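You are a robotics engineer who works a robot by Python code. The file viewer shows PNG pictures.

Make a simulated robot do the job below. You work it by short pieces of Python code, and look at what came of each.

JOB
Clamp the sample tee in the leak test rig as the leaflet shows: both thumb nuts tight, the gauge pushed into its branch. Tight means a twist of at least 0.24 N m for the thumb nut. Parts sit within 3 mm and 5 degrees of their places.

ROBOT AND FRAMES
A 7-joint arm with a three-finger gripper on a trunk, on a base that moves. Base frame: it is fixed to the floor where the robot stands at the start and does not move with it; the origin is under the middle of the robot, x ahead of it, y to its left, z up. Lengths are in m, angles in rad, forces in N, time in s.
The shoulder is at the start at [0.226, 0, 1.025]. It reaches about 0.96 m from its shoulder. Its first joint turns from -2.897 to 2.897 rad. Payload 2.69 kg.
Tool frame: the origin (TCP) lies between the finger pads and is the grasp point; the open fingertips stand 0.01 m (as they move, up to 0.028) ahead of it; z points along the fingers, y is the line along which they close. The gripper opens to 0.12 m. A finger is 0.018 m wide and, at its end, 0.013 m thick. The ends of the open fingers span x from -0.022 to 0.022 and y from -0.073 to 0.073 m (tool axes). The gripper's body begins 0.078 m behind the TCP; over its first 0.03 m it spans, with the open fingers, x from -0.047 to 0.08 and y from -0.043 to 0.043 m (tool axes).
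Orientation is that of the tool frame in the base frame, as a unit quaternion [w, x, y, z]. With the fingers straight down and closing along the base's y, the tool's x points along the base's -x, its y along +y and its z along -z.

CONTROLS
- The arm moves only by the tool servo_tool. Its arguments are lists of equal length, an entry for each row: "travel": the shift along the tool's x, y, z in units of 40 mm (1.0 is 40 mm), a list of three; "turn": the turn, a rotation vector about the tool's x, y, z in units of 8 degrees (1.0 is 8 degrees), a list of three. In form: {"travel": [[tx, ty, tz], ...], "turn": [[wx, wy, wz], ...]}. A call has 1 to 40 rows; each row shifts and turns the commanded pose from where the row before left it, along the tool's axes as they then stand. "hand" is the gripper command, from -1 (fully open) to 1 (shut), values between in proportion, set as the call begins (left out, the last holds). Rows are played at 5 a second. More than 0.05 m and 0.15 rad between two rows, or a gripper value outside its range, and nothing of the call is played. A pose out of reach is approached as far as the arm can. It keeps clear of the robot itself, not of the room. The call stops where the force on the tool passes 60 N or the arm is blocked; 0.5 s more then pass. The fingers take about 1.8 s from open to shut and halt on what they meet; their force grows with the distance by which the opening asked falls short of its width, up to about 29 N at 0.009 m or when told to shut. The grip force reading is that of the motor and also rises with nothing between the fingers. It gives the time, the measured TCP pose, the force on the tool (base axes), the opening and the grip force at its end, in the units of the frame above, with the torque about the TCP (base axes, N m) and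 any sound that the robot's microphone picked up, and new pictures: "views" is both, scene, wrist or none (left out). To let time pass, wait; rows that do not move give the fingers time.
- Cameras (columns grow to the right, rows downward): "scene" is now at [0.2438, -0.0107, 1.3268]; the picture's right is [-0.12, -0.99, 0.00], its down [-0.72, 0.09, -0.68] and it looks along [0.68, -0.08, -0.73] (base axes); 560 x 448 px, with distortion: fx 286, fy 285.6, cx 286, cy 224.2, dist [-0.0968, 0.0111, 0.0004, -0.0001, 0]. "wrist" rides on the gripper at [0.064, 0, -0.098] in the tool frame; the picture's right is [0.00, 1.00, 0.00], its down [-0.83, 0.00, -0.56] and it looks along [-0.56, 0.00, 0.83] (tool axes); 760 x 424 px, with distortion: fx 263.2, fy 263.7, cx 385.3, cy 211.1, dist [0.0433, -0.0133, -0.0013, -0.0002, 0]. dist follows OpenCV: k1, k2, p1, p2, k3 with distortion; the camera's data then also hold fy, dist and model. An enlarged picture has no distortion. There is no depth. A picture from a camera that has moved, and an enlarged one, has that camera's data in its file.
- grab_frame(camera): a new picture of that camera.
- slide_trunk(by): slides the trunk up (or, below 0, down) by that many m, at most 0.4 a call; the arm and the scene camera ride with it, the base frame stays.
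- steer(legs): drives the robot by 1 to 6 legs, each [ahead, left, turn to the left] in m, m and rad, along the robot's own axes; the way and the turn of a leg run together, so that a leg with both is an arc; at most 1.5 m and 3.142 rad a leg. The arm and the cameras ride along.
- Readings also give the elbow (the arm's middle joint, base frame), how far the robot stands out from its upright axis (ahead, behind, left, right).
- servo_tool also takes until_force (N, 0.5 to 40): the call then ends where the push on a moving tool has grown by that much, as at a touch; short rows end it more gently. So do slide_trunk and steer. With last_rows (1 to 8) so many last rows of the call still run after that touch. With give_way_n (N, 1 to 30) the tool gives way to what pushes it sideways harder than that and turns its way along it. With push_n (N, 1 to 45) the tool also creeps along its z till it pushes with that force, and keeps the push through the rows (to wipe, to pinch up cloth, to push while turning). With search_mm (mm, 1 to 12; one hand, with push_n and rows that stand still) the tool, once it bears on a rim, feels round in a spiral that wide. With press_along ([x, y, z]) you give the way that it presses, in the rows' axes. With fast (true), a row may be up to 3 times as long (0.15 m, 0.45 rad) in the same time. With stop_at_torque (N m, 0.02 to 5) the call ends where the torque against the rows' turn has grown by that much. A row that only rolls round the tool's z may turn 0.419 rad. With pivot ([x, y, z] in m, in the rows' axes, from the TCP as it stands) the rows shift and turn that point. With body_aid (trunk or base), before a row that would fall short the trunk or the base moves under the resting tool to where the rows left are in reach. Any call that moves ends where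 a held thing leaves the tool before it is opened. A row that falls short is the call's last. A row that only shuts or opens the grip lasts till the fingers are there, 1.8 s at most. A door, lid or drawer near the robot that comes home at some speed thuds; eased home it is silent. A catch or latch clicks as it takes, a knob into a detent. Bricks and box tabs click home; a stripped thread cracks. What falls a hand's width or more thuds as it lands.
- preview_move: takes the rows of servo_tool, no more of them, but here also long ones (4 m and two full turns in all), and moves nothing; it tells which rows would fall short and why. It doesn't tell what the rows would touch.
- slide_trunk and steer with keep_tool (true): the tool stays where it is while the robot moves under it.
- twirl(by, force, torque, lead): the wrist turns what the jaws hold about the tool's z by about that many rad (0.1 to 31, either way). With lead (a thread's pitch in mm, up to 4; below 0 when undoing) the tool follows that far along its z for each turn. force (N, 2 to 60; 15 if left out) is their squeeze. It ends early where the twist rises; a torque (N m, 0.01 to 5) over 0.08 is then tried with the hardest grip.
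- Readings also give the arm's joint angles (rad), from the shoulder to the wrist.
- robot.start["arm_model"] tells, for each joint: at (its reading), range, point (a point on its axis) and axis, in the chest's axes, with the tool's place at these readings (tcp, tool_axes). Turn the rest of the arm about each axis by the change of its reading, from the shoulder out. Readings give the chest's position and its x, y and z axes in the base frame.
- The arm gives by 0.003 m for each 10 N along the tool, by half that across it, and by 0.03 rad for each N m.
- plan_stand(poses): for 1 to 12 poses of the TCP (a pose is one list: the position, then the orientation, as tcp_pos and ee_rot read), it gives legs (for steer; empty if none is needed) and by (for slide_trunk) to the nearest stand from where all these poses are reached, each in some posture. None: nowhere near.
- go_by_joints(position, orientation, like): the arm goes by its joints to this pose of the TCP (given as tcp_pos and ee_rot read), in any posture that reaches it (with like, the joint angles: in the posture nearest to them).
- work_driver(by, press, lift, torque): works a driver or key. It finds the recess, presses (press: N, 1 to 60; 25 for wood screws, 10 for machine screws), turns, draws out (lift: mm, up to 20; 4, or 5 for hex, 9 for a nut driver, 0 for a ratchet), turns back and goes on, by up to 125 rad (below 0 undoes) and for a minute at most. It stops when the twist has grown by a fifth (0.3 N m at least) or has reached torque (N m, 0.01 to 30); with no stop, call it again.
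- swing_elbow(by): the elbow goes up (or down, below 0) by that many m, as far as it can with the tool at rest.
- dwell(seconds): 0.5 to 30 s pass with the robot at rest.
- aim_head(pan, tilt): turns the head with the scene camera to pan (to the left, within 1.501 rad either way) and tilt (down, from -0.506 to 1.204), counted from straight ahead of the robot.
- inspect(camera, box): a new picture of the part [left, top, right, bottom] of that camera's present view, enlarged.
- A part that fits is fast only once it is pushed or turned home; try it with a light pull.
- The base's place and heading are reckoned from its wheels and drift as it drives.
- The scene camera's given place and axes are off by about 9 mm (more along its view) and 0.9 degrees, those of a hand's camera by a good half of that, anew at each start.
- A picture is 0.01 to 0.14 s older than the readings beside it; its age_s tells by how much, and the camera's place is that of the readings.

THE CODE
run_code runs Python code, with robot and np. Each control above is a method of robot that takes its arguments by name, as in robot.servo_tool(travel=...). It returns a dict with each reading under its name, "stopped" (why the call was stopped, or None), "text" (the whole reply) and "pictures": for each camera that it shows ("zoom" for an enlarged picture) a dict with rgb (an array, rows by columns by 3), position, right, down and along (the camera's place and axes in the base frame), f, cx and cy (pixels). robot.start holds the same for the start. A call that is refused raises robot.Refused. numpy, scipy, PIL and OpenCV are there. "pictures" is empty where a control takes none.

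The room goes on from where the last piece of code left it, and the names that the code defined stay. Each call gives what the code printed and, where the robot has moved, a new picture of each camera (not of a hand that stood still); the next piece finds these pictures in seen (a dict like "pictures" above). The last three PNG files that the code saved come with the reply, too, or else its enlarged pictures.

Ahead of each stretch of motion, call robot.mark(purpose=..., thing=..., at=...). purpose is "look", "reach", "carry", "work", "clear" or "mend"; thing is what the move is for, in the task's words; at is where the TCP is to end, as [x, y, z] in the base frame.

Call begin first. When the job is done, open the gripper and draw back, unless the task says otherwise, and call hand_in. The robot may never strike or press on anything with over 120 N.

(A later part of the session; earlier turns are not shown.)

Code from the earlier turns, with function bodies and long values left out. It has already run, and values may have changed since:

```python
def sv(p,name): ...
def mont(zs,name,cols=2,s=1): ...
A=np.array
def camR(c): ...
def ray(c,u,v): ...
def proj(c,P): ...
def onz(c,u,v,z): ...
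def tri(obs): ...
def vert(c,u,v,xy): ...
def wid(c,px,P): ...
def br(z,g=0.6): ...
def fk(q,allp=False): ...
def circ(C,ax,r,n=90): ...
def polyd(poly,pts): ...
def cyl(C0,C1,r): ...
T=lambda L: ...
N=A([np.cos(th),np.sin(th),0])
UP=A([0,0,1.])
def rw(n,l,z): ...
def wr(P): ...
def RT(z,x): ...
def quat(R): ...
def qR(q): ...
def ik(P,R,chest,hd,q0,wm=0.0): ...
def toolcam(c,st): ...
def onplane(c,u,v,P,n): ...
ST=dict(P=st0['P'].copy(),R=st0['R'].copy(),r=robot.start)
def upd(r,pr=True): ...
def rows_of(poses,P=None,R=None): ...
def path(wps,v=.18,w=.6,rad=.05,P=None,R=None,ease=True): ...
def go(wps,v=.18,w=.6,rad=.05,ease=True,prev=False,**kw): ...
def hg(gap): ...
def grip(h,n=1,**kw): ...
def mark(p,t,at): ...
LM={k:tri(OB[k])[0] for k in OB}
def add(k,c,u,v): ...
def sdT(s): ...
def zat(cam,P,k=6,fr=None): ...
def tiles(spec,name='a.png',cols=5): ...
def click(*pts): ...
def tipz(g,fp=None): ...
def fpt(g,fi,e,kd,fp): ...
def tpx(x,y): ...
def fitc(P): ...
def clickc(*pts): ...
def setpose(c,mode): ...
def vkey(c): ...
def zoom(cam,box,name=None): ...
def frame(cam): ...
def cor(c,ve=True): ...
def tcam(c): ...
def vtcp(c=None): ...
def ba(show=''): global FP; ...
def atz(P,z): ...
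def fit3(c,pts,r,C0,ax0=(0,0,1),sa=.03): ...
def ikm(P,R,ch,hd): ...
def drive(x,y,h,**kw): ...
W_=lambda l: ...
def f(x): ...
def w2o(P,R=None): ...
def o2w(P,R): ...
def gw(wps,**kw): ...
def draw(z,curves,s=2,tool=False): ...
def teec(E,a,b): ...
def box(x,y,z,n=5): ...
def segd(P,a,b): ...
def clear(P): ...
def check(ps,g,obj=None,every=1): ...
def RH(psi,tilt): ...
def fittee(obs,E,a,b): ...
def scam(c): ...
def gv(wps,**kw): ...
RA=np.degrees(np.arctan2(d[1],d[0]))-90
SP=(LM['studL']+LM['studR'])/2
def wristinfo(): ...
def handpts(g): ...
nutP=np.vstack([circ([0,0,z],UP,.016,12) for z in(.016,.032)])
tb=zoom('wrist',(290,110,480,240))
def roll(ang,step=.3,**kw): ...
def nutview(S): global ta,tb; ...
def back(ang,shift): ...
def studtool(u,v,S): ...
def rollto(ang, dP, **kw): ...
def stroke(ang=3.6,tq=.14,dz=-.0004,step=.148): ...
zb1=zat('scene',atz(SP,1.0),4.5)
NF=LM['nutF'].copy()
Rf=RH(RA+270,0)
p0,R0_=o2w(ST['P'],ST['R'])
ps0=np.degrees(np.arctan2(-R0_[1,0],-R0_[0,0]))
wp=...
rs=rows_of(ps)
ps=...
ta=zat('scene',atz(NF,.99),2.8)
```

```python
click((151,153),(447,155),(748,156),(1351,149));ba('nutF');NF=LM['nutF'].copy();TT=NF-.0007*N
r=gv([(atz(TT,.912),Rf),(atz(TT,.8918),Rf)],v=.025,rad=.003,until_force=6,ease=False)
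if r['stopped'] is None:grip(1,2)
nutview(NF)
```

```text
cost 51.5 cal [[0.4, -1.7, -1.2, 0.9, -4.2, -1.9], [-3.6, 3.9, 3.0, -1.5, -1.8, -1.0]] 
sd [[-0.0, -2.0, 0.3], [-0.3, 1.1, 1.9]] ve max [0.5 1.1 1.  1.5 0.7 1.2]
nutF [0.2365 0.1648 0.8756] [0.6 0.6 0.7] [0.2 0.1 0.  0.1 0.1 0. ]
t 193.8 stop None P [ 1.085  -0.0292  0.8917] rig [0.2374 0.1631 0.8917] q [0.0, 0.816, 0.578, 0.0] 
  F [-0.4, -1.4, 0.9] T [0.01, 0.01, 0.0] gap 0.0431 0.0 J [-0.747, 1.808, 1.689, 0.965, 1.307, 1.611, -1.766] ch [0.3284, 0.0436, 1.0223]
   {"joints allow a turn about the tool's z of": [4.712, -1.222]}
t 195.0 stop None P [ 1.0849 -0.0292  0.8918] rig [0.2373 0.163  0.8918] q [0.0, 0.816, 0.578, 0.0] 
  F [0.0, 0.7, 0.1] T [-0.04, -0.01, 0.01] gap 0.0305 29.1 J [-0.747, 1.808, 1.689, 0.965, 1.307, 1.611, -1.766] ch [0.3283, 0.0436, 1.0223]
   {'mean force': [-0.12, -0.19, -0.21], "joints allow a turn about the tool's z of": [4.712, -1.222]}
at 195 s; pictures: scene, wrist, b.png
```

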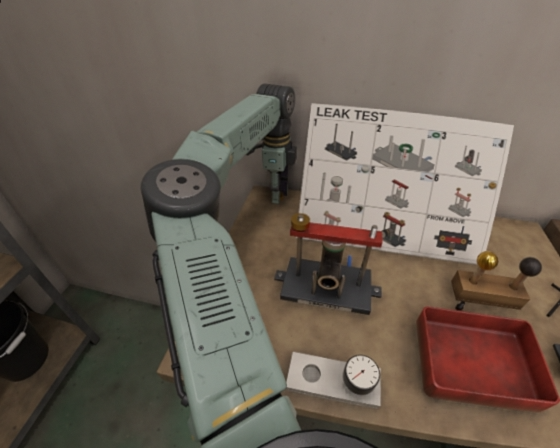

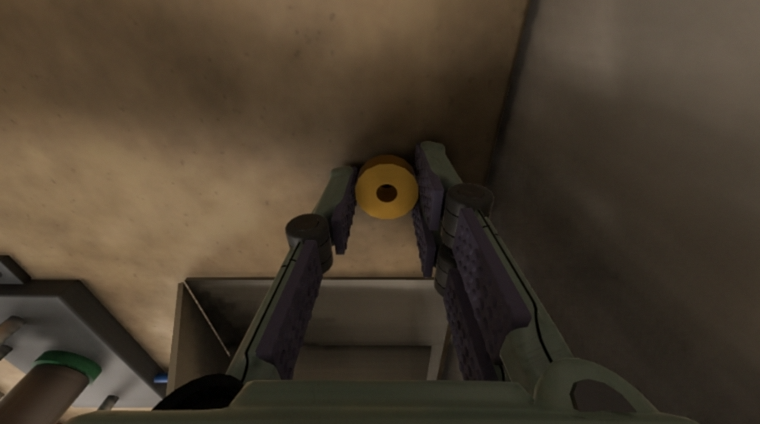

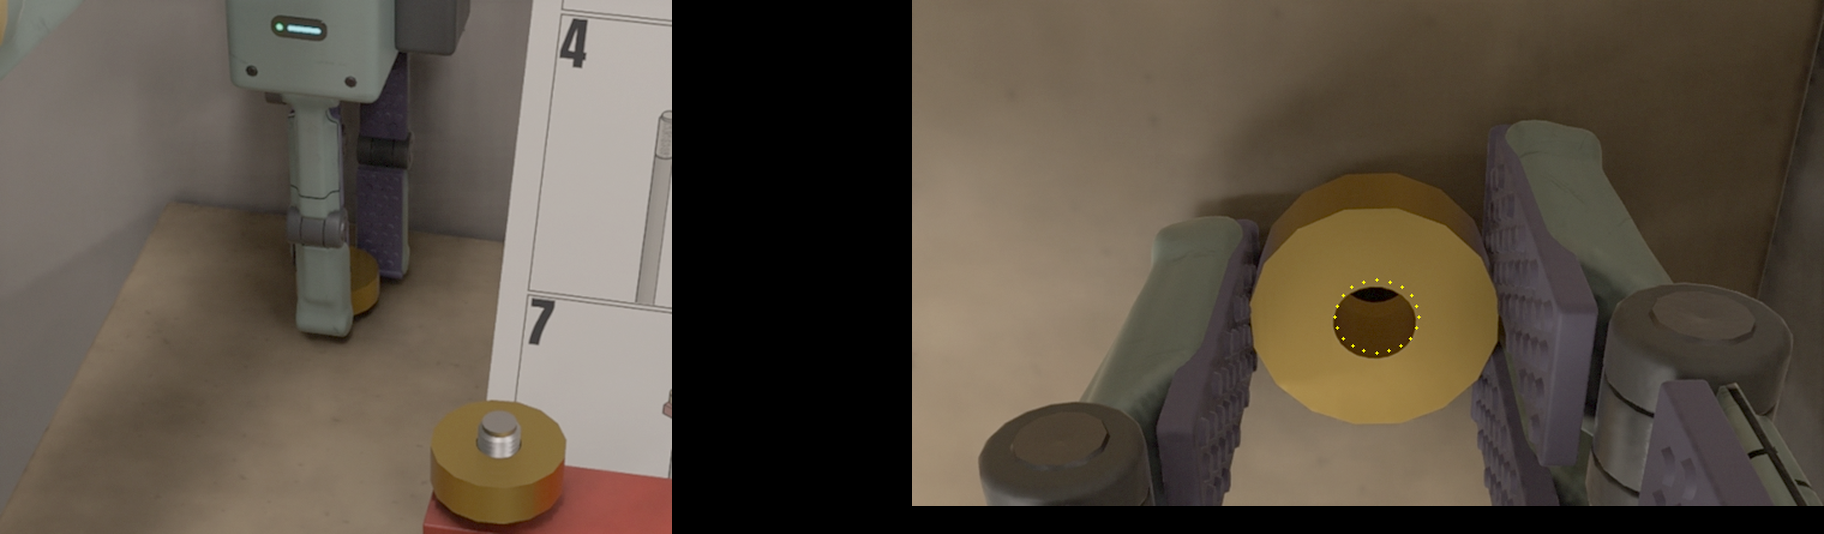

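```python
SR=LM['studR'].copy();Rs_=RH(RA+250,0)
wp=[(atz(NF-.012*N,.925),Rf),(rw(.1,.15,1.02),Rf),(rw(.03,.02,1.088),RH(RA+258,0)),(atz(SR,1.085),Rs_),(atz(SR,1.068),Rs_)]
check(path([w2o(*w) for w in wp],rad=.035),.032,nutP,2)
mark('carry','second thumb nut',w2o(atz(SR,1.044)))
gw(wp,rad=.035)
nutview(SR)
tiles({'wrist':'scrL studL:150 pinL pinR gauge holdBL holdFR leafBL'},cols=6)
```

```text
0 [0.232 0.165 0.905] [-0.76  1.83  1.68  0.98  1.3   1.63 -1.77] 0.0 ('bench', 18) ('bench', 13)
2 [0.192 0.161 0.95 ] [-0.88  1.88  1.58  1.16  1.28  1.69 -1.86] 0.0 ('leaf', 25) ('leaf', 56)
4 [0.138 0.155 0.991] [-1.02  1.92  1.44  1.37  1.25  1.76 -1.96] 0.0 ('leaf', 43) ('leaf', 50)
6 [0.09  0.131 1.03 ] [-1.11  1.96  1.33  1.53  1.18  1.81 -2.04] 0.0 ('leaf', 48) ('leaf', 65)
8 [0.06  0.076 1.058] [-1.1   2.    1.24  1.63  1.11  1.84 -2.11] 0.0 ('bar', 44) ('bar', 56)
10 [0.03  0.021 1.084] [-1.06  2.03  1.15  1.71  1.03  1.88 -2.19] 0.0 ('studL', 42) ('bar', 46)
12 [-0.008 -0.036  1.086] [-1.    2.03  1.08  1.83  0.98  1.87 -2.29] 0.0 ('studR', 33) ('studR', 27)
14 [-0.023 -0.058  1.068] [-0.97  2.    1.08  1.9   0.98  1.85 -2.34] 0.0 ('studR', 18) ('studR', 14)
t 198.4 stop None P [ 0.7673 -0.1549  1.067 ] rig [-0.0225 -0.0587  1.067 ] q [-0.001, 0.902, 0.431, 0.001] 
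  F [-0.3, 0.1, 0.0] T [0.0, 0.01, -0.02] gap 0.0305 28.9 J [-0.984, 2.018, 1.089, 1.916, 0.974, 1.822, -2.335] ch [0.3284, 0.0436, 1.0228]
   {"joints allow a turn about the tool's z of": [5.411, -0.698]}
at 198 s; pictures: scene, wrist, b.png, a.png
```

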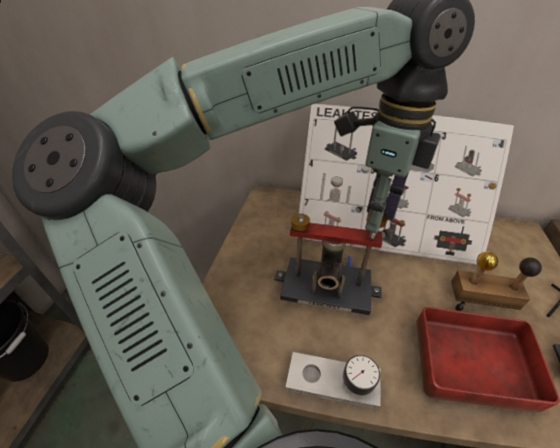

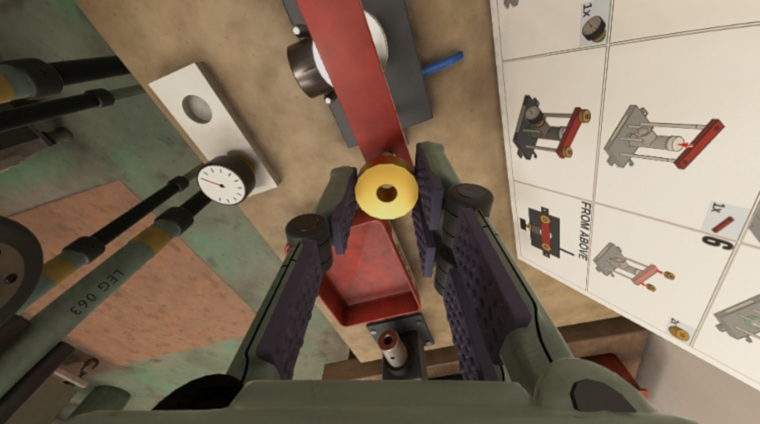

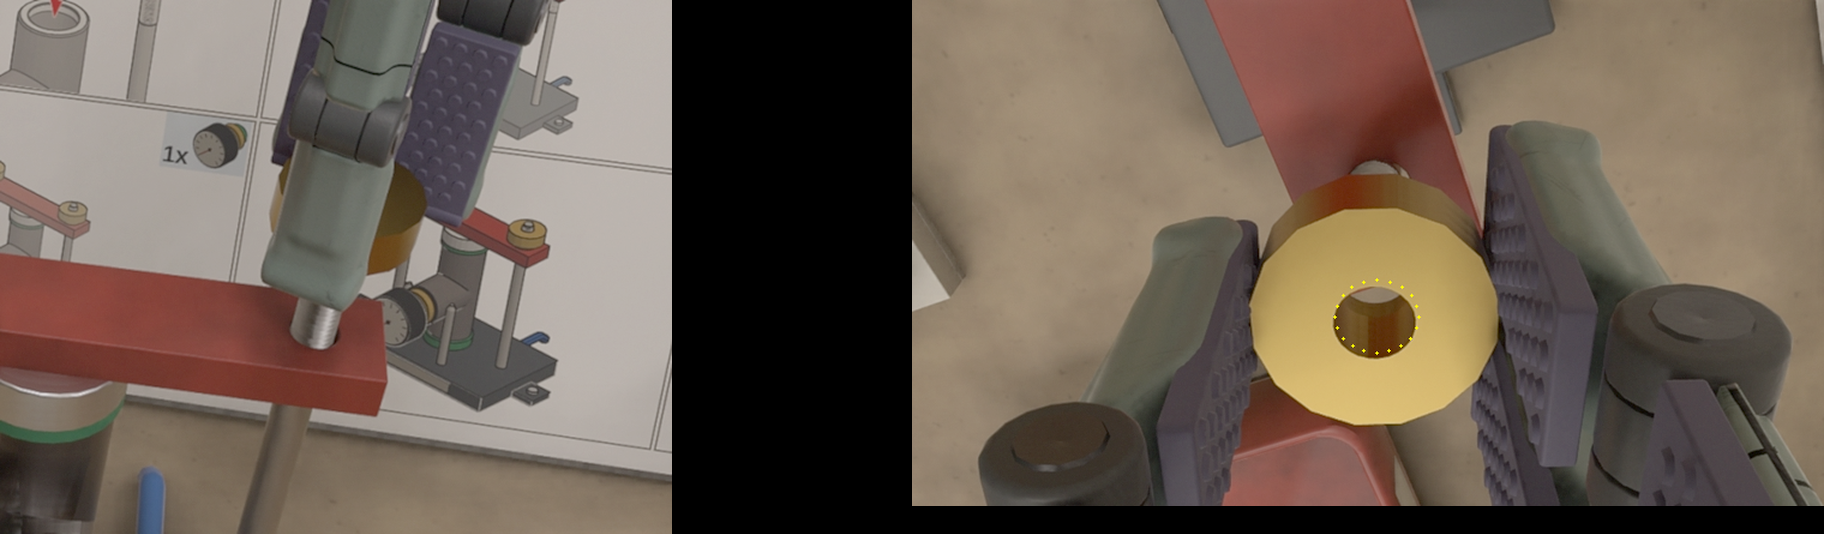

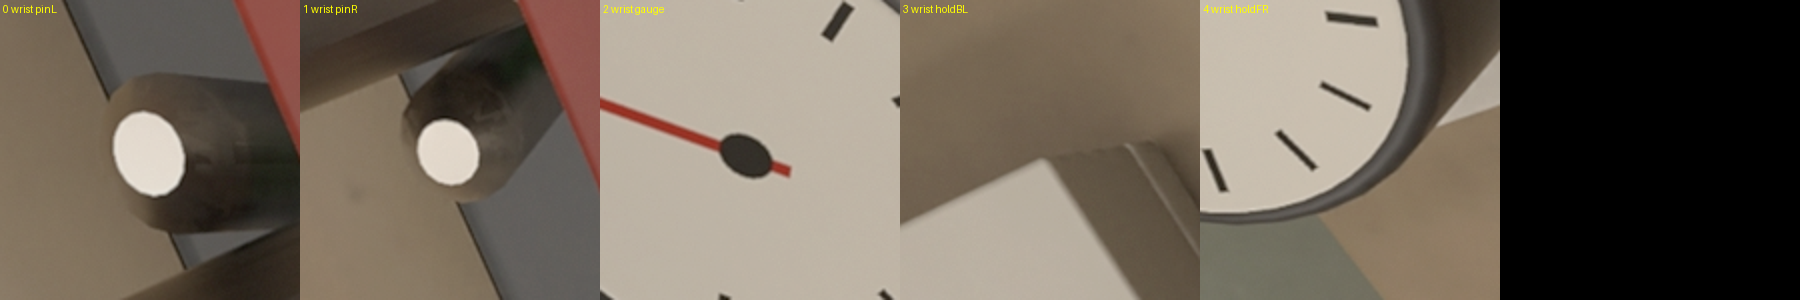

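```python
click((149,153),(448,152),(746,156),(1043,157));ba('studR');SR=LM['studR'].copy()
p,R=vtcp();NT=fitc([onz(tcam(tb),*q,.0163) for q in (A([(1333,322),(1416,322),(1374.5,287),(1374.5,358)])-[912,0])/1.2])[0];print(NT,R.T@(SR-p),R[:,2])
TT=SR-Rs_@NT
if np.linalg.norm((p-TT)[:2])<.003:
    gv([(atz(TT,1.063),Rs_),(atz(TT,1.04),Rs_)],v=.01,rad=.001,until_force=5,ease=False)
nutview(SR)
```

```text
cost 52.3 cal [[0.4, -1.7, -1.2, 1.0, -4.2, -1.8], [-3.6, 3.9, 2.9, -1.6, -1.8, -1.0]] 
sd [[-0.0, -2.0, 0.3], [-0.3, 1.1, 1.7]] ve max [0.5 1.1 1.  1.5 0.7 1.3]
studR [-0.0227 -0.058   1.0279] [0.4 0.3 0.6] [0.6 0.5 0.2 0.2 0.  0.2 0.1 0.1 0.1 0.1 0. ]
[0.0004 0.0005 0.0163] [0.0002 0.0002 0.0387] [ 0.0029  0.0022 -1.    ]
t 201.8 stop stopped in row 14: the force on the tool changed by as much as was asked; the commanded pose now lies on the row's line, as far along as the tool got P [ 0.7673 -0.1554  1.0434] rig [-0.0223 -0.0592  1.0434] q [-0.001, 0.904, 0.427, -0.001] 
  F [-0.1, 0.2, 0.1] T [-0.04, -0.04, -0.03] gap 0.0305 29.2 J [-0.99, 1.991, 1.121, 1.958, 0.997, 1.787, -2.335] ch [0.3283, 0.0436, 1.0228]
   {"joints allow a turn about the tool's z of": [5.411, -0.698], 'stopped in row 14': "the force on the tool changed by as much as was asked; the commanded pose now lies on the row's line, as far along as the tool got"}
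at 202 s; pictures: scene, wrist, b.png
```

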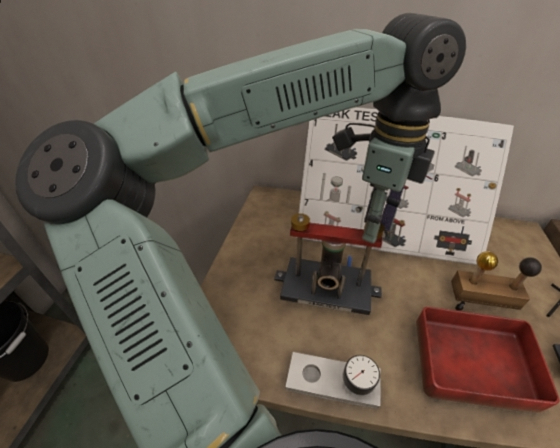

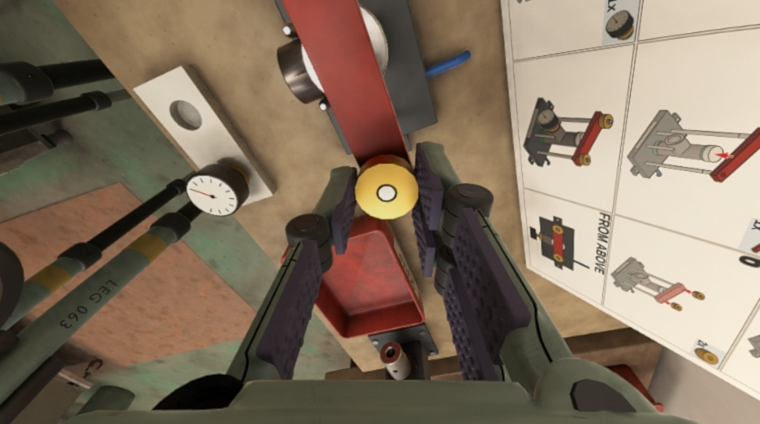

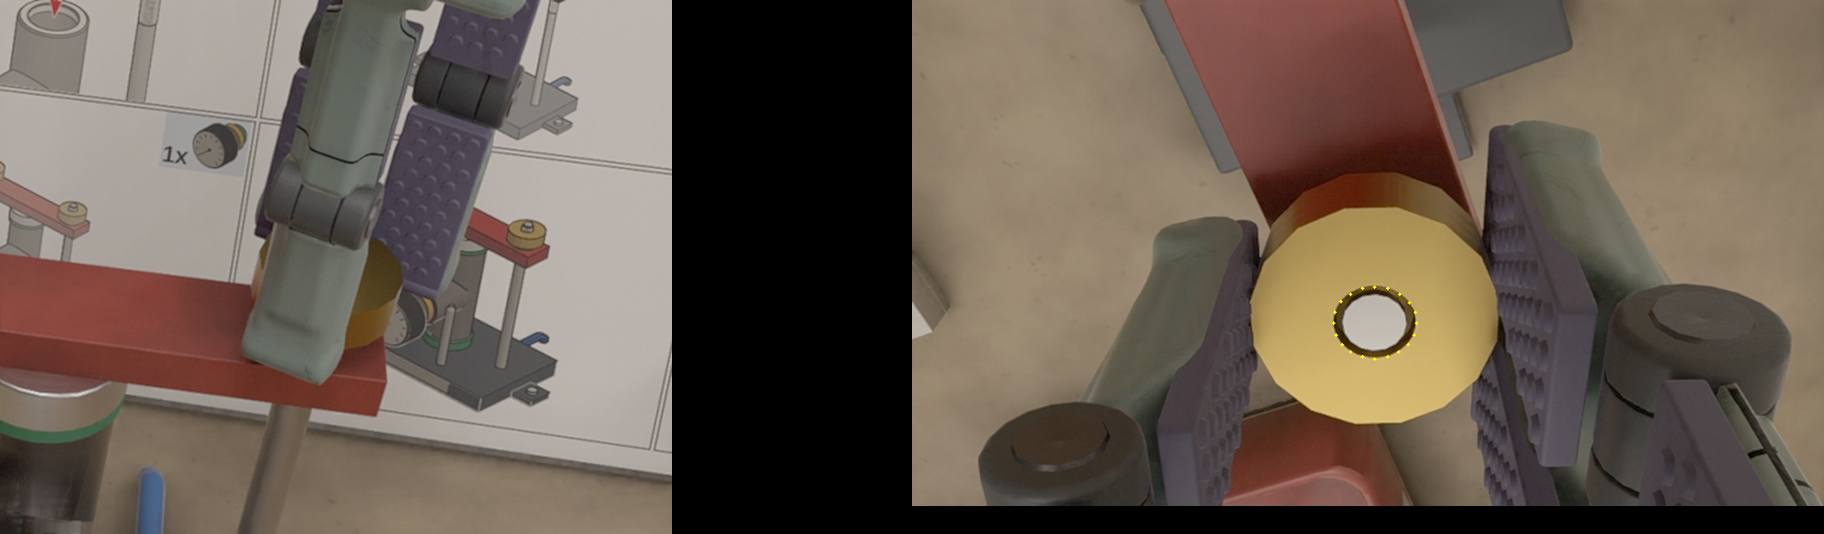

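```python
mark('work','second thumb nut',w2o(atz(SR,1.039)))
r=roll(4.8,.3,pivot=NT.tolist(),push_n=4,stop_at_torque=.18)
def stroke2(ang=4.8,tq=.18,step=.3,**kw):
    F=A(ST['r']['ft_force']);dP=ST['R']@A([0,.0004,0])+A([F[0],F[1],0])*.00008+.0002*max(F[2],0)*UP
    grip(hg(.04));r=rollto(-ang,dP)
    assert r['stopped'] is None
    grip(1,1)
    return roll(ang,step,pivot=[0,.0004,.016],stop_at_torque=tq,**kw)
if r['stopped'] is None:r=stroke2(push_n=2)
nutview(SR)
```

```text
t 205.4 stop None P [ 0.7677 -0.1558  1.0435] rig [-0.0218 -0.0595  1.0435] q [0.001, 0.379, 0.925, -0.001] 
  F [-0.5, 0.7, 2.4] T [-0.04, 0.01, 0.02] gap 0.0305 29.3 J [-0.843, 1.744, 0.976, 1.962, 1.145, 2.032, 2.323] ch [0.3297, 0.0431, 1.0237]
   {"joints allow a turn about the tool's z of": [0.524, -5.585]}
t 206.1 stop None P [ 0.7676 -0.1564  1.0414] rig [-0.0217 -0.0601  1.0414] q [0.0, 0.377, 0.926, -0.001] 
  F [-0.7, 0.4, -0.7] T [-0.01, 0.0, -0.04] gap 0.0396 0.2 J [-0.859, 1.761, 0.991, 1.967, 1.136, 2.007, 2.328] ch [0.3298, 0.043, 1.0241]
   {'mean force': [0.18, 0.07, 1.05], "joints allow a turn about the tool's z of": [0.524, -5.585]}
t 209.2 stop None P [ 0.7676 -0.155   1.0422] rig [-0.0222 -0.0587  1.0422] q [0.001, 0.902, 0.431, 0.0] 
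  F [-0.1, 0.3, 0.6] T [0.0, 0.0, 0.02] gap 0.0396 0.2 J [-1.0, 1.998, 1.131, 1.967, 0.997, 1.768, -2.337] ch [0.33, 0.0438, 1.0253]
   {"joints allow a turn about the tool's z of": [5.411, -0.698]}
t 209.9 stop None P [ 0.7676 -0.1552  1.0421] rig [-0.0221 -0.0589  1.0421] q [0.001, 0.904, 0.427, 0.0] 
  F [-0.1, -0.2, -0.5] T [0.05, 0.02, -0.08] gap 0.0304 26.7 J [-1.0, 1.998, 1.131, 1.967, 0.997, 1.768, -2.33] ch [0.3301, 0.0437, 1.0253]
   {'mean force': [-0.09, -0.4, 0.05], "joints allow a turn about the tool's z of": [5.411, -0.698]}
t 213.6 stop None P [ 0.7691 -0.155   1.0414] rig [-0.0207 -0.0583  1.0414] q [0.001, 0.378, 0.926, 0.0] 
  F [0.2, 0.5, 2.1] T [-0.01, 0.02, 0.02] gap 0.0304 29.0 J [-0.843, 1.735, 0.977, 1.969, 1.154, 2.032, 2.318] ch [0.33, 0.0438, 1.0254]
   {"joints allow a turn about the tool's z of": [0.524, -5.585]}
at 214 s; pictures: scene, wrist, b.png
```

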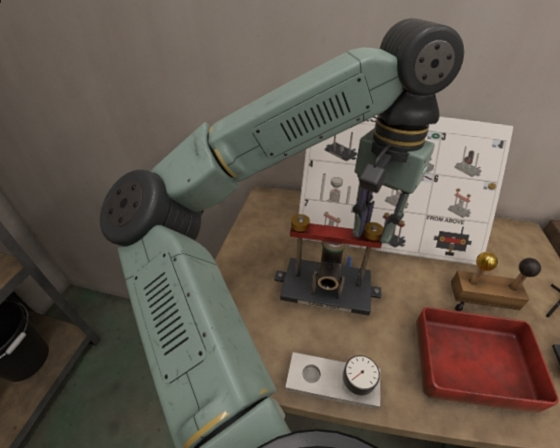

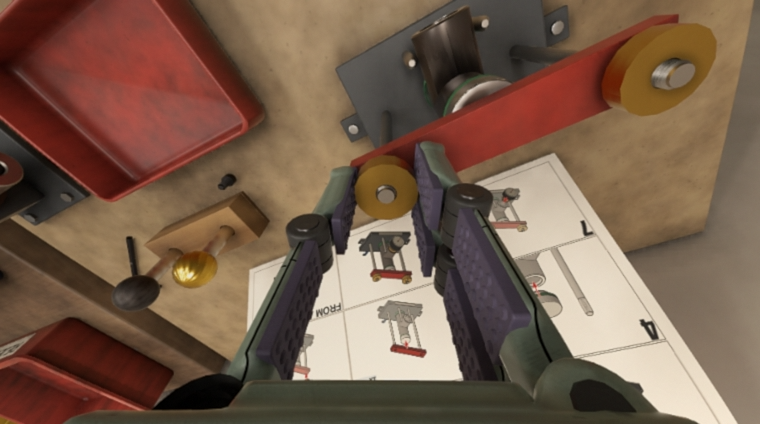

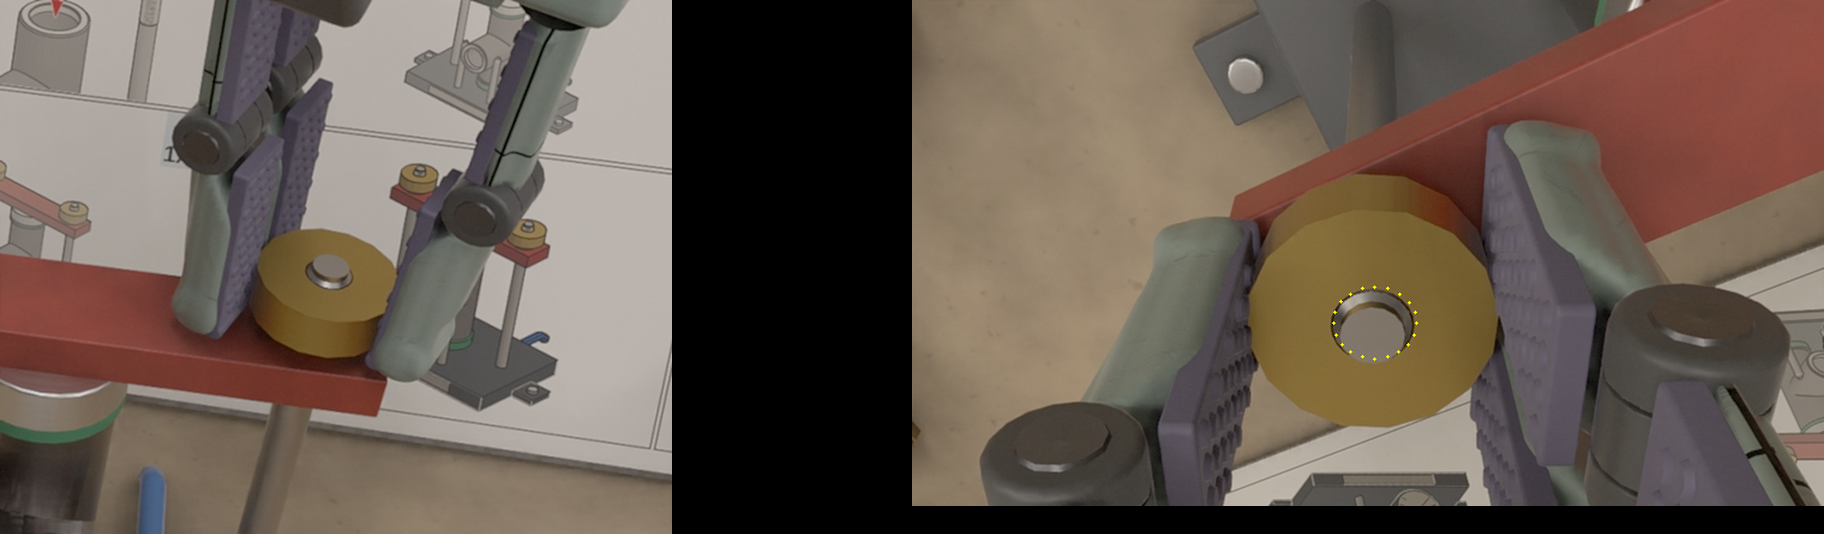

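```python
for i in range(2):
    r=stroke2(push_n=1.5,step=.22)
    if r['stopped']:break
nutview(SR)
```

```text
t 214.4 stop None P [ 0.7676 -0.1573  1.0405] rig [-0.0214 -0.0609  1.0405] q [0.002, 0.378, 0.926, 0.0] 
  F [0.7, 0.3, 0.9] T [-0.01, 0.0, 0.03] gap 0.0405 0.1 J [-0.853, 1.751, 0.988, 1.97, 1.145, 2.014, 2.328] ch [0.3297, 0.0436, 1.0239]
   {'mean force': [-0.25, -0.01, 1.07], "joints allow a turn about the tool's z of": [0.524, -5.585]}
t 217.6 stop None P [ 0.7685 -0.1569  1.0403] rig [-0.0207 -0.0603  1.0403] q [0.0, 0.904, 0.429, -0.002] 
  F [0.0, -0.5, 0.1] T [-0.01, -0.03, -0.04] gap 0.0405 0.2 J [-1.005, 2.014, 1.145, 1.965, 0.988, 1.749, -2.32] ch [0.33, 0.0427, 1.0254]
   {"joints allow a turn about the tool's z of": [5.411, -0.698]}
t 218.3 stop None P [ 0.7682 -0.1564  1.0401] rig [-0.0211 -0.0599  1.0401] q [-0.001, 0.903, 0.429, -0.002] 
  F [-1.6, 0.7, -0.1] T [0.08, 0.02, 0.02] gap 0.0301 26.9 J [-1.005, 2.014, 1.145, 1.967, 0.986, 1.751, -2.321] ch [0.3299, 0.0428, 1.0254]
   {'mean force': [-0.94, 1.12, -0.01], "joints allow a turn about the tool's z of": [5.411, -0.698]}
t 223.2 stop None P [ 0.7679 -0.1553  1.0393] rig [-0.0218 -0.0589  1.0393] q [-0.003, 0.377, 0.926, 0.001] 
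  F [-2.7, 3.8, 1.2] T [0.11, 0.01, 0.02] gap 0.0301 29.6 J [-0.841, 1.733, 0.983, 1.967, 1.154, 2.033, 2.316] ch [0.3297, 0.0429, 1.0255]
   {"joints allow a turn about the tool's z of": [0.524, -5.585]}
t 224.1 stop None P [ 0.7679 -0.1552  1.0393] rig [-0.0218 -0.0588  1.0393] q [-0.002, 0.378, 0.926, 0.001] 
  F [-0.8, 0.8, 0.5] T [-0.02, -0.04, 0.02] gap 0.0402 0.1 J [-0.845, 1.737, 0.984, 1.969, 1.15, 2.03, 2.321] ch [0.33, 0.0427, 1.0254]
   {'mean force': [-0.44, 0.08, -0.1], "joints allow a turn about the tool's z of": [0.524, -5.585]}
t 227.2 stop None P [ 0.7695 -0.1561  1.0389] rig [-0.02   -0.0592  1.0389] q [0.002, 0.902, 0.432, 0.001] 
  F [-0.2, 0.4, -0.5] T [-0.01, 0.0, -0.01] gap 0.0402 0.0 J [-1.021, 2.039, 1.159, 1.974, 0.977, 1.721, -2.314] ch [0.3298, 0.0426, 1.0253]
   {"joints allow a turn about the tool's z of": [5.411, -0.698]}
t 227.9 stop None P [ 0.7691 -0.1557  1.0387] rig [-0.0205 -0.0589  1.0387] q [0.001, 0.904, 0.428, 0.0] 
  F [-1.4, -0.2, 0.2] T [0.0, 0.03, -0.04] gap 0.0299 27.7 J [-1.019, 2.035, 1.157, 1.974, 0.977, 1.724, -2.307] ch [0.3299, 0.0428, 1.0253]
   {'mean force': [-1.06, 0.63, 0.21], "joints allow a turn about the tool's z of": [5.411, -0.698]}
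t 232.8 stop None P [ 0.7678 -0.1557  1.0371] rig [-0.0217 -0.0593  1.0371] q [-0.002, 0.379, 0.925, 0.0] 
  F [0.5, 3.5, 2.1] T [0.28, -0.01, 0.04] gap 0.0294 29.4 J [-0.84, 1.724, 0.981, 1.972, 1.161, 2.037, 2.316] ch [0.3299, 0.0429, 1.0253]
   {"joints allow a turn about the tool's z of": [0.524, -5.585]}
at 233 s; pictures: scene, wrist, b.png
```

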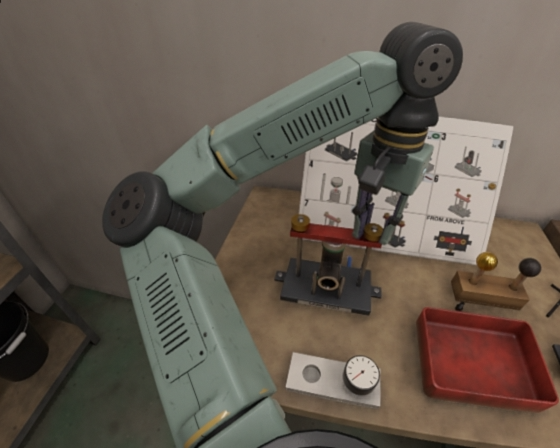

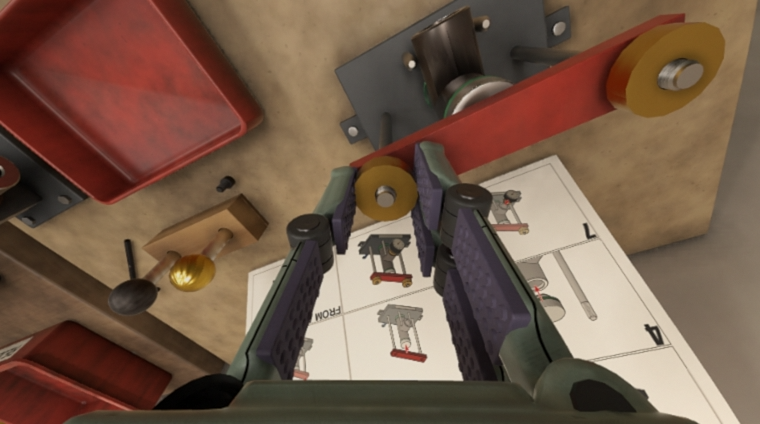

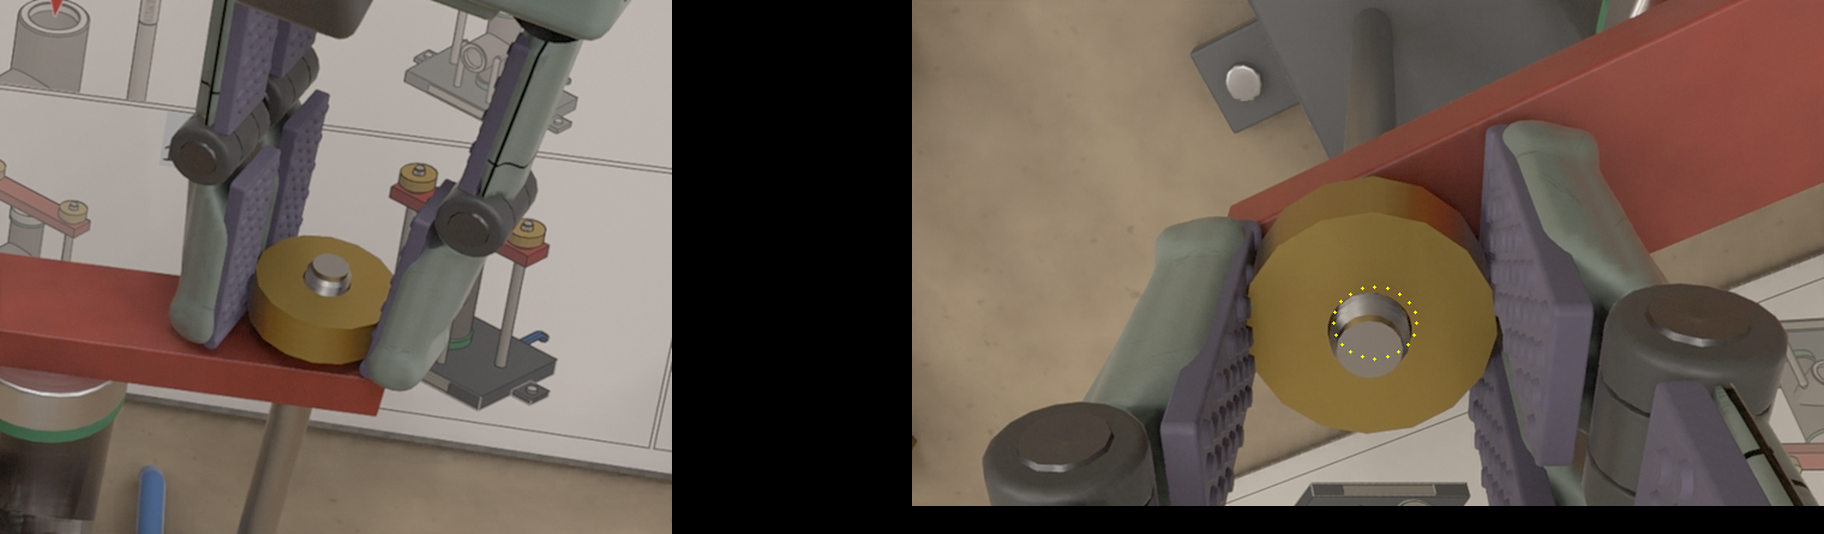

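```python
grip(hg(.04));rollto(-4.8,A([0,.0005,.0012]));grip(1,1)
r=roll(4.8,.12,pivot=[0,.0004,.016],stop_at_torque=.28)
nutview(SR);zb1=zat('scene',atz(SP,1.0),4.5);mont([br(zb1)],'a.png',1,1.5)
```

```text
t 233.6 stop None P [ 0.7689 -0.1571  1.0365] rig [-0.0203 -0.0603  1.0365] q [-0.001, 0.376, 0.927, -0.002] 
  F [-0.7, -1.1, -0.3] T [0.01, 0.0, 0.02] gap 0.0401 0.0 J [-0.853, 1.742, 0.995, 1.974, 1.15, 2.009, 2.321] ch [0.33, 0.0426, 1.0256]
   {'mean force': [-0.07, 0.44, 0.37], "joints allow a turn about the tool's z of": [0.524, -5.585]}
t 236.7 stop None P [ 0.7691 -0.1556  1.0371] rig [-0.0206 -0.0588  1.0371] q [0.0, 0.902, 0.431, 0.0] 
  F [0.5, 0.1, 0.9] T [0.0, 0.03, -0.04] gap 0.0401 0.0 J [-1.018, 2.033, 1.161, 1.972, 0.979, 1.724, -2.316] ch [0.3299, 0.0427, 1.0254]
   {"joints allow a turn about the tool's z of": [5.411, -0.698]}
t 237.4 stop None P [ 0.7688 -0.1551  1.037 ] rig [-0.021  -0.0585  1.037 ] q [-0.002, 0.904, 0.428, -0.001] 
  F [-1.1, 1.2, 0.4] T [0.07, 0.04, 0.03] gap 0.0306 27.7 J [-1.018, 2.033, 1.161, 1.972, 0.977, 1.728, -2.309] ch [0.3299, 0.0428, 1.0254]
   {'mean force': [-0.41, 0.84, -0.04], "joints allow a turn about the tool's z of": [5.411, -0.698]}
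t 246.6 stop None P [ 0.7666 -0.1545  1.0372] rig [-0.0233 -0.0586  1.0372] q [0.0, 0.377, 0.926, 0.001] 
  F [-7.2, 4.0, -0.5] T [-0.04, 0.2, 0.26] gap 0.0293 28.6 J [-0.944, 1.887, 1.084, 1.981, 1.066, 1.862, 2.4] ch [0.3295, 0.0436, 1.0256]
   {"joints allow a turn about the tool's z of": [0.524, -5.585]}
at 247 s; pictures: scene, wrist, b.png, a.png
```

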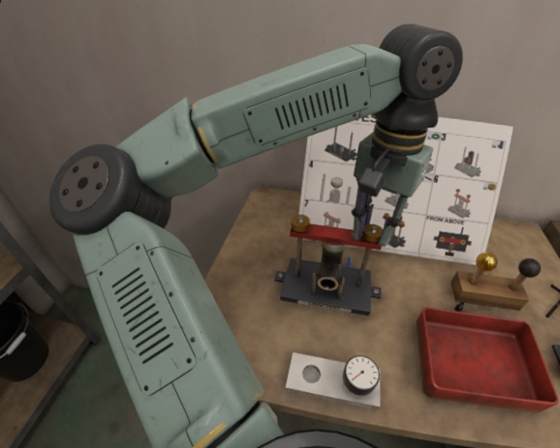

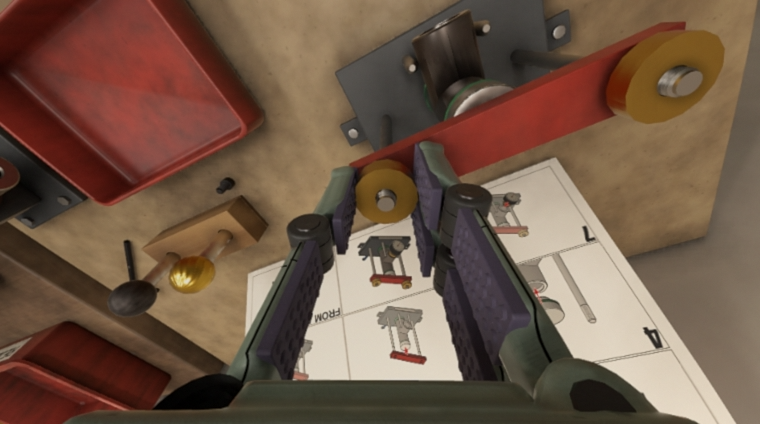

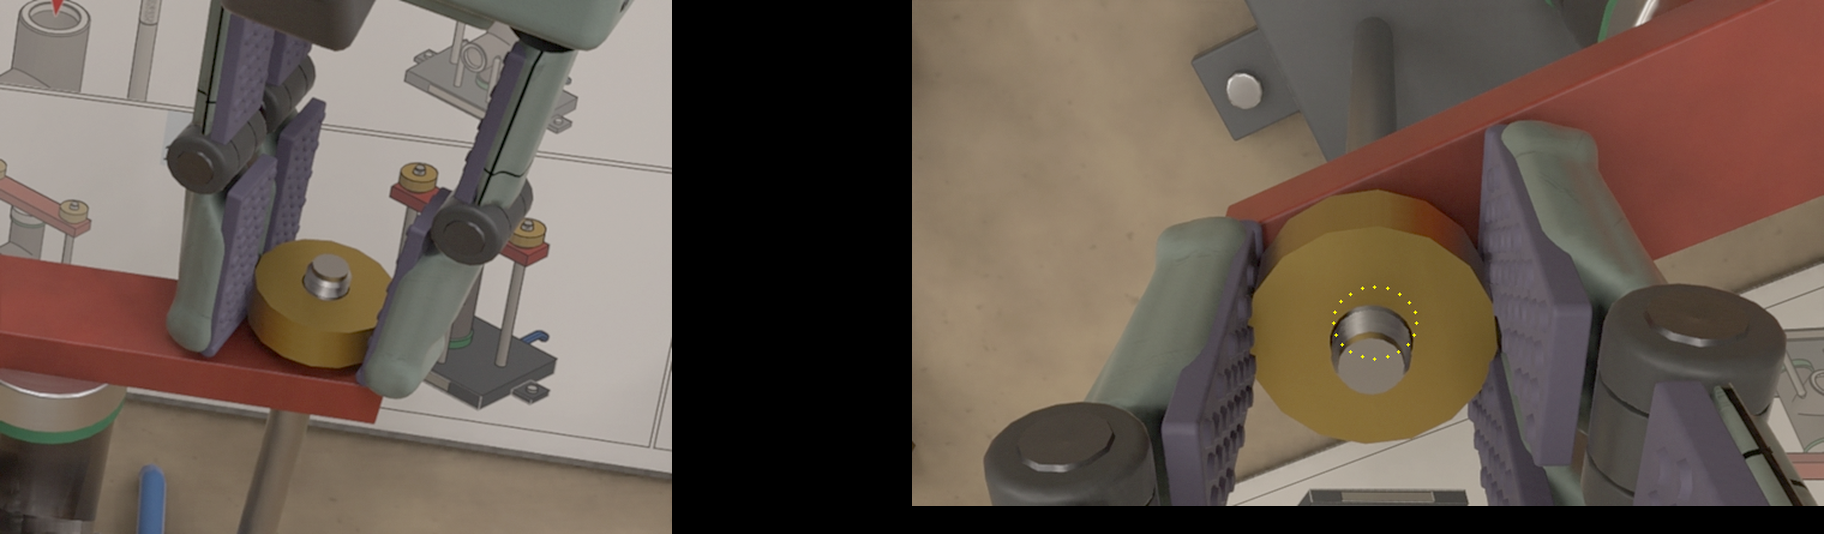

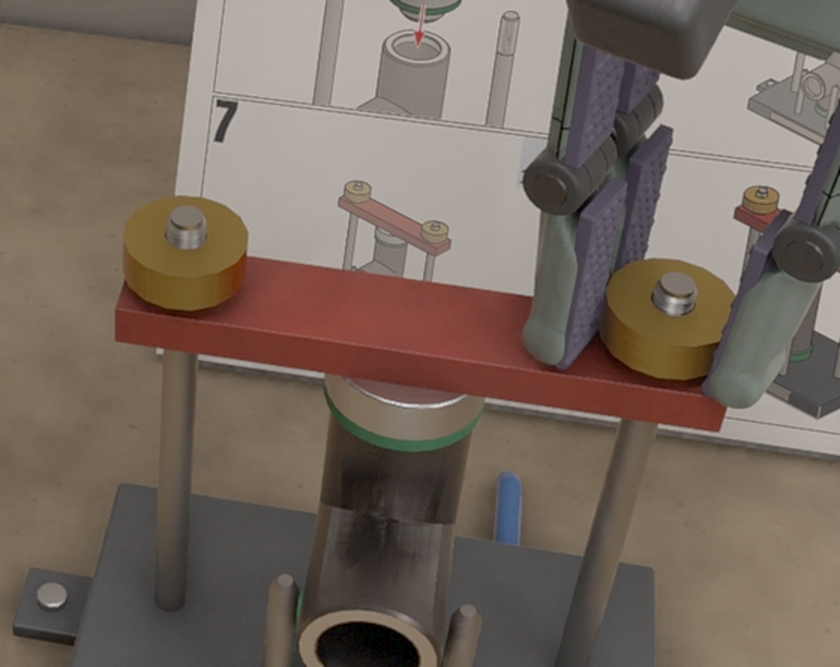

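```python
r=roll(.4,.04,pivot=[-.001,.0004,.016],stop_at_torque=.1)
nutview(SR)
```

```text
t 250.1 stop stopped in row 7: the torque grew by the amount asked; the commanded pose is now the measured one P [ 0.7668 -0.1542  1.0371] rig [-0.0232 -0.0582  1.0371] q [-0.001, 0.484, 0.875, 0.002] 
  F [0.4, 0.0, 0.2] T [-0.02, 0.18, -0.08] gap 0.0293 28.8 J [-0.92, 1.841, 1.059, 1.981, 1.093, 1.908, 2.613] ch [0.3296, 0.0435, 1.0259]
   {"joints allow a turn about the tool's z of": [0.349, -5.76], 'stopped in row 7': 'the torque grew by the amount asked; the commanded pose is now the measured one'}
at 250 s; pictures: scene, wrist, b.png
```

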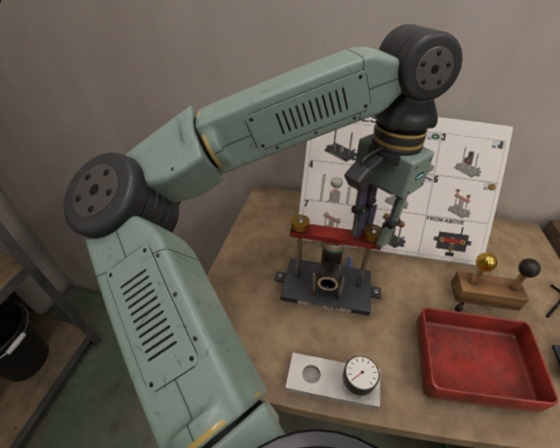

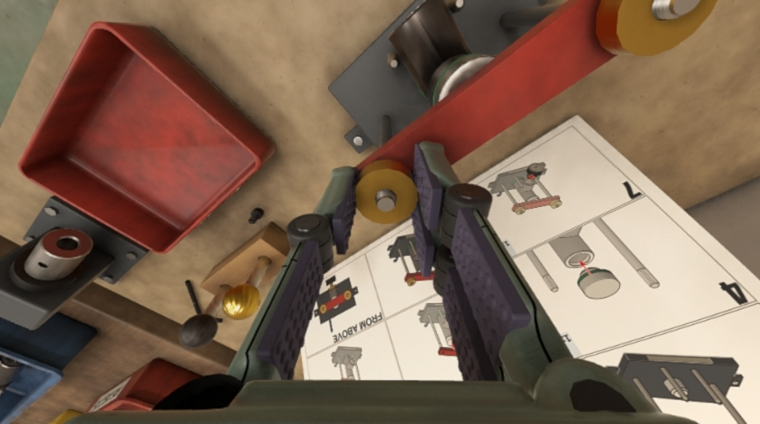

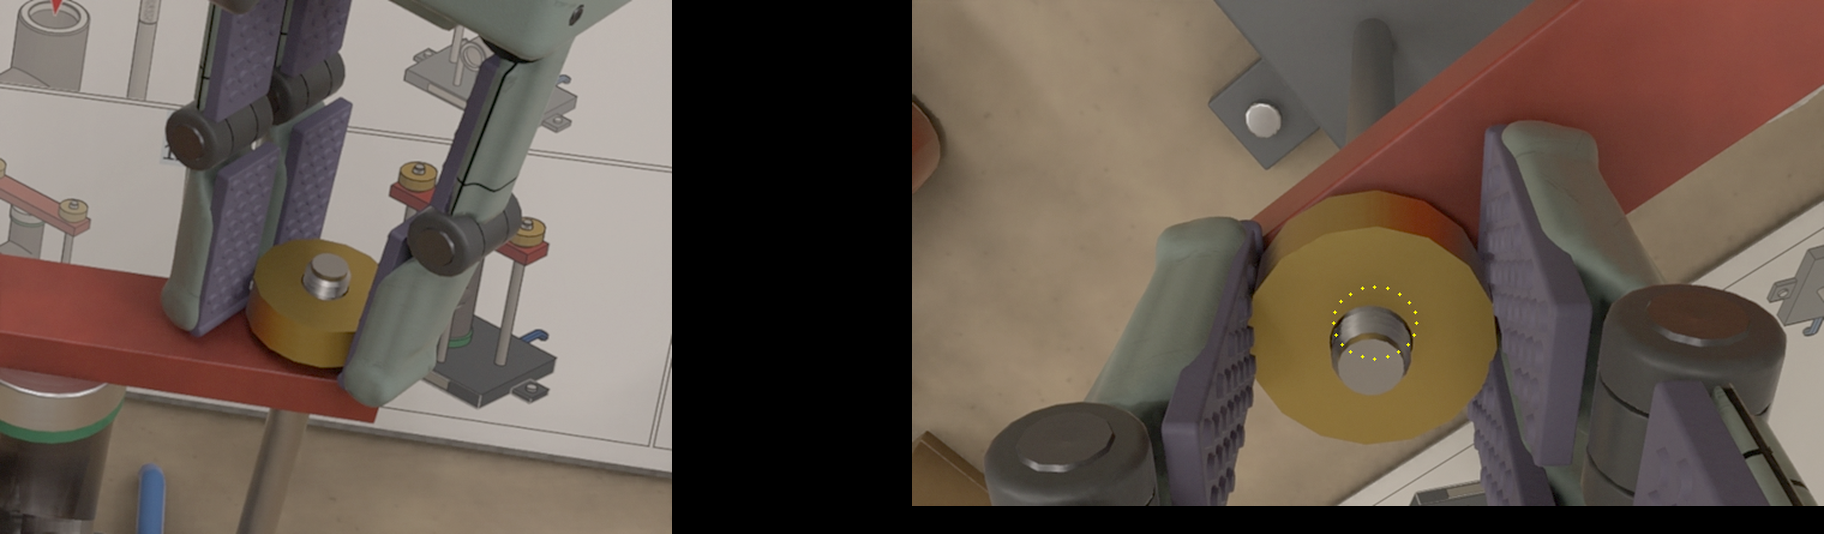

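```python
r=roll(.06,.03,pivot=[-.001,.0004,.016]);print(r['text'])
nutview(SR)
```

```text
t 250.7 stop None P [ 0.7669 -0.1541  1.0371] rig [-0.0231 -0.0581  1.0371] q [-0.002, 0.504, 0.864, 0.001] 
  F [-1.5, 0.6, 0.8] T [-0.02, -0.1, 0.27] gap 0.0293 28.7 J [-0.946, 1.887, 1.086, 1.979, 1.066, 1.862, 2.688] ch [0.3293, 0.0435, 1.0257]
   {"joints allow a turn about the tool's z of": [0.349, -5.76]}
t: 250.7
tcp_pos: [0.7669, -0.1541, 1.0371]
ee_rot: [-0.002, 0.504, 0.864, 0.001]
ft_force: [-1.5, 0.6, 0.8]
ft_torque: [-0.02, -0.1, 0.27]
finger_gap: 0.0293
gripper_force: 28.7
joint angles: [-0.946, 1.887, 1.086, 1.979, 1.066, 1.862, 2.688]
elbow: [0.7157, 0.1853, 1.1516]
joints allow a turn about the tool's z of: [0.349, -5.76]
trunk travel left (down, up): [-0.603, 0.01]
robot x, y, heading: [0.2114, 0.0829, -0.321]
stands out: [0.652, 0.306, 0.32, 0.306]
chest position: [0.3293, 0.0435, 1.0257]
chest axes: [[0.9481, -0.3179, 0.0004], [0.3179, 0.9481, 0.0001], [-0.0004, 0.0, 1.0]]
head pan, tilt: [0.199, 0.721]
at 251 s; pictures: scene, wrist, b.png
```

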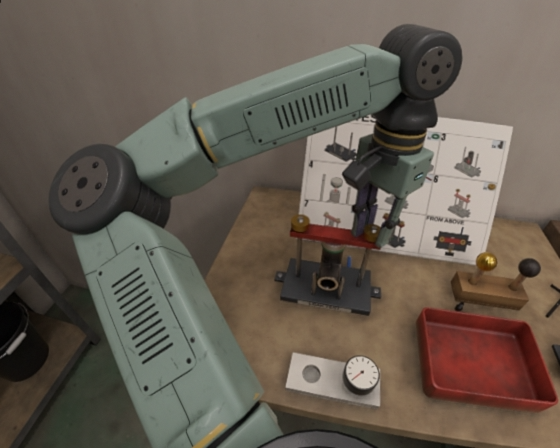

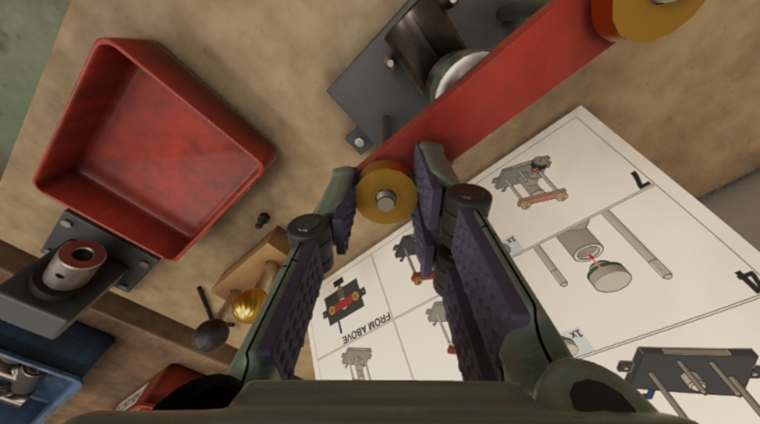

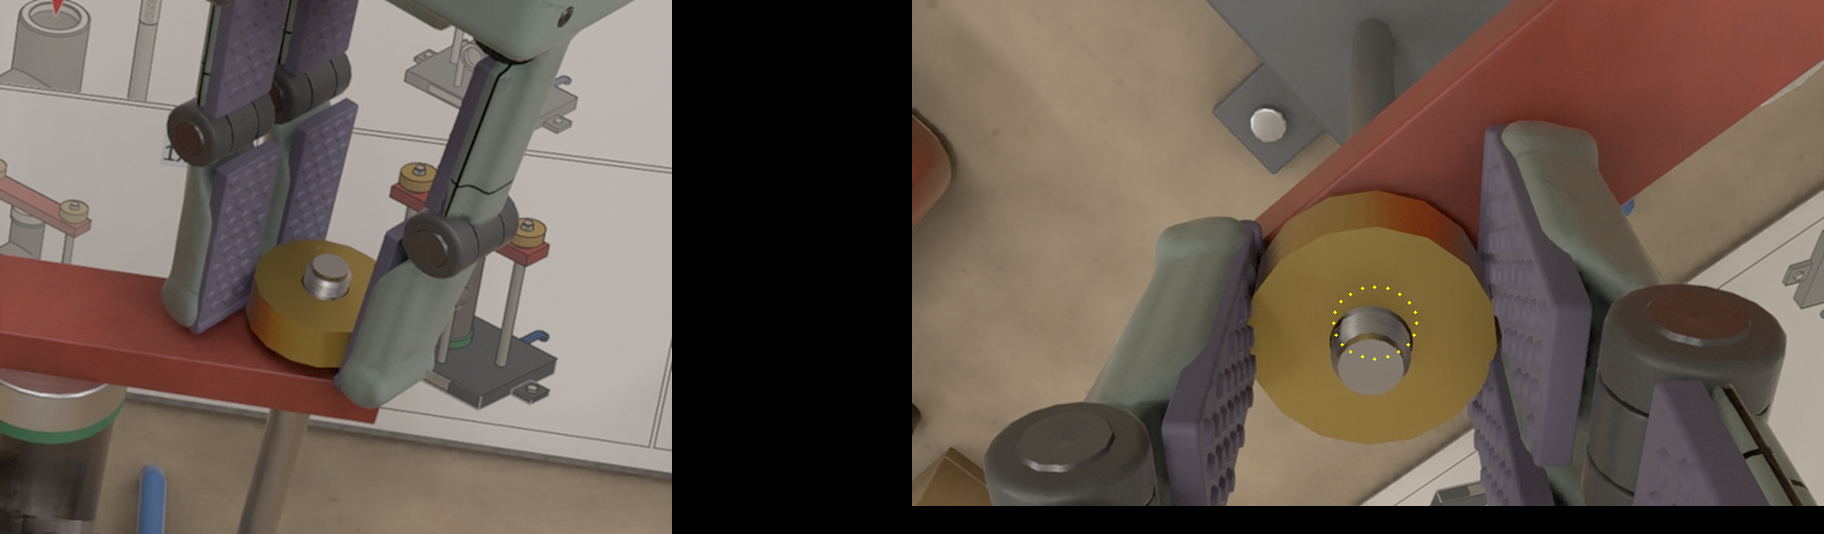

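```python
r=roll(.2,.04,pivot=[-.001,.0004,.016],stop_at_torque=.22)
nutview(SR)
```

```text
t 252.0 stop None P [ 0.7671 -0.1544  1.0373] rig [-0.0228 -0.0583  1.0373] q [-0.002, 0.586, 0.811, 0.002] 
  F [-0.3, 0.1, -0.6] T [0.01, -0.01, 0.35] gap 0.0293 29.2 J [-0.927, 1.85, 1.063, 1.981, 1.089, 1.899, 2.861] ch [0.3296, 0.0434, 1.0256]
   {"joints allow a turn about the tool's z of": [0.175, -5.934]}
at 252 s; pictures: scene, wrist, b.png
```

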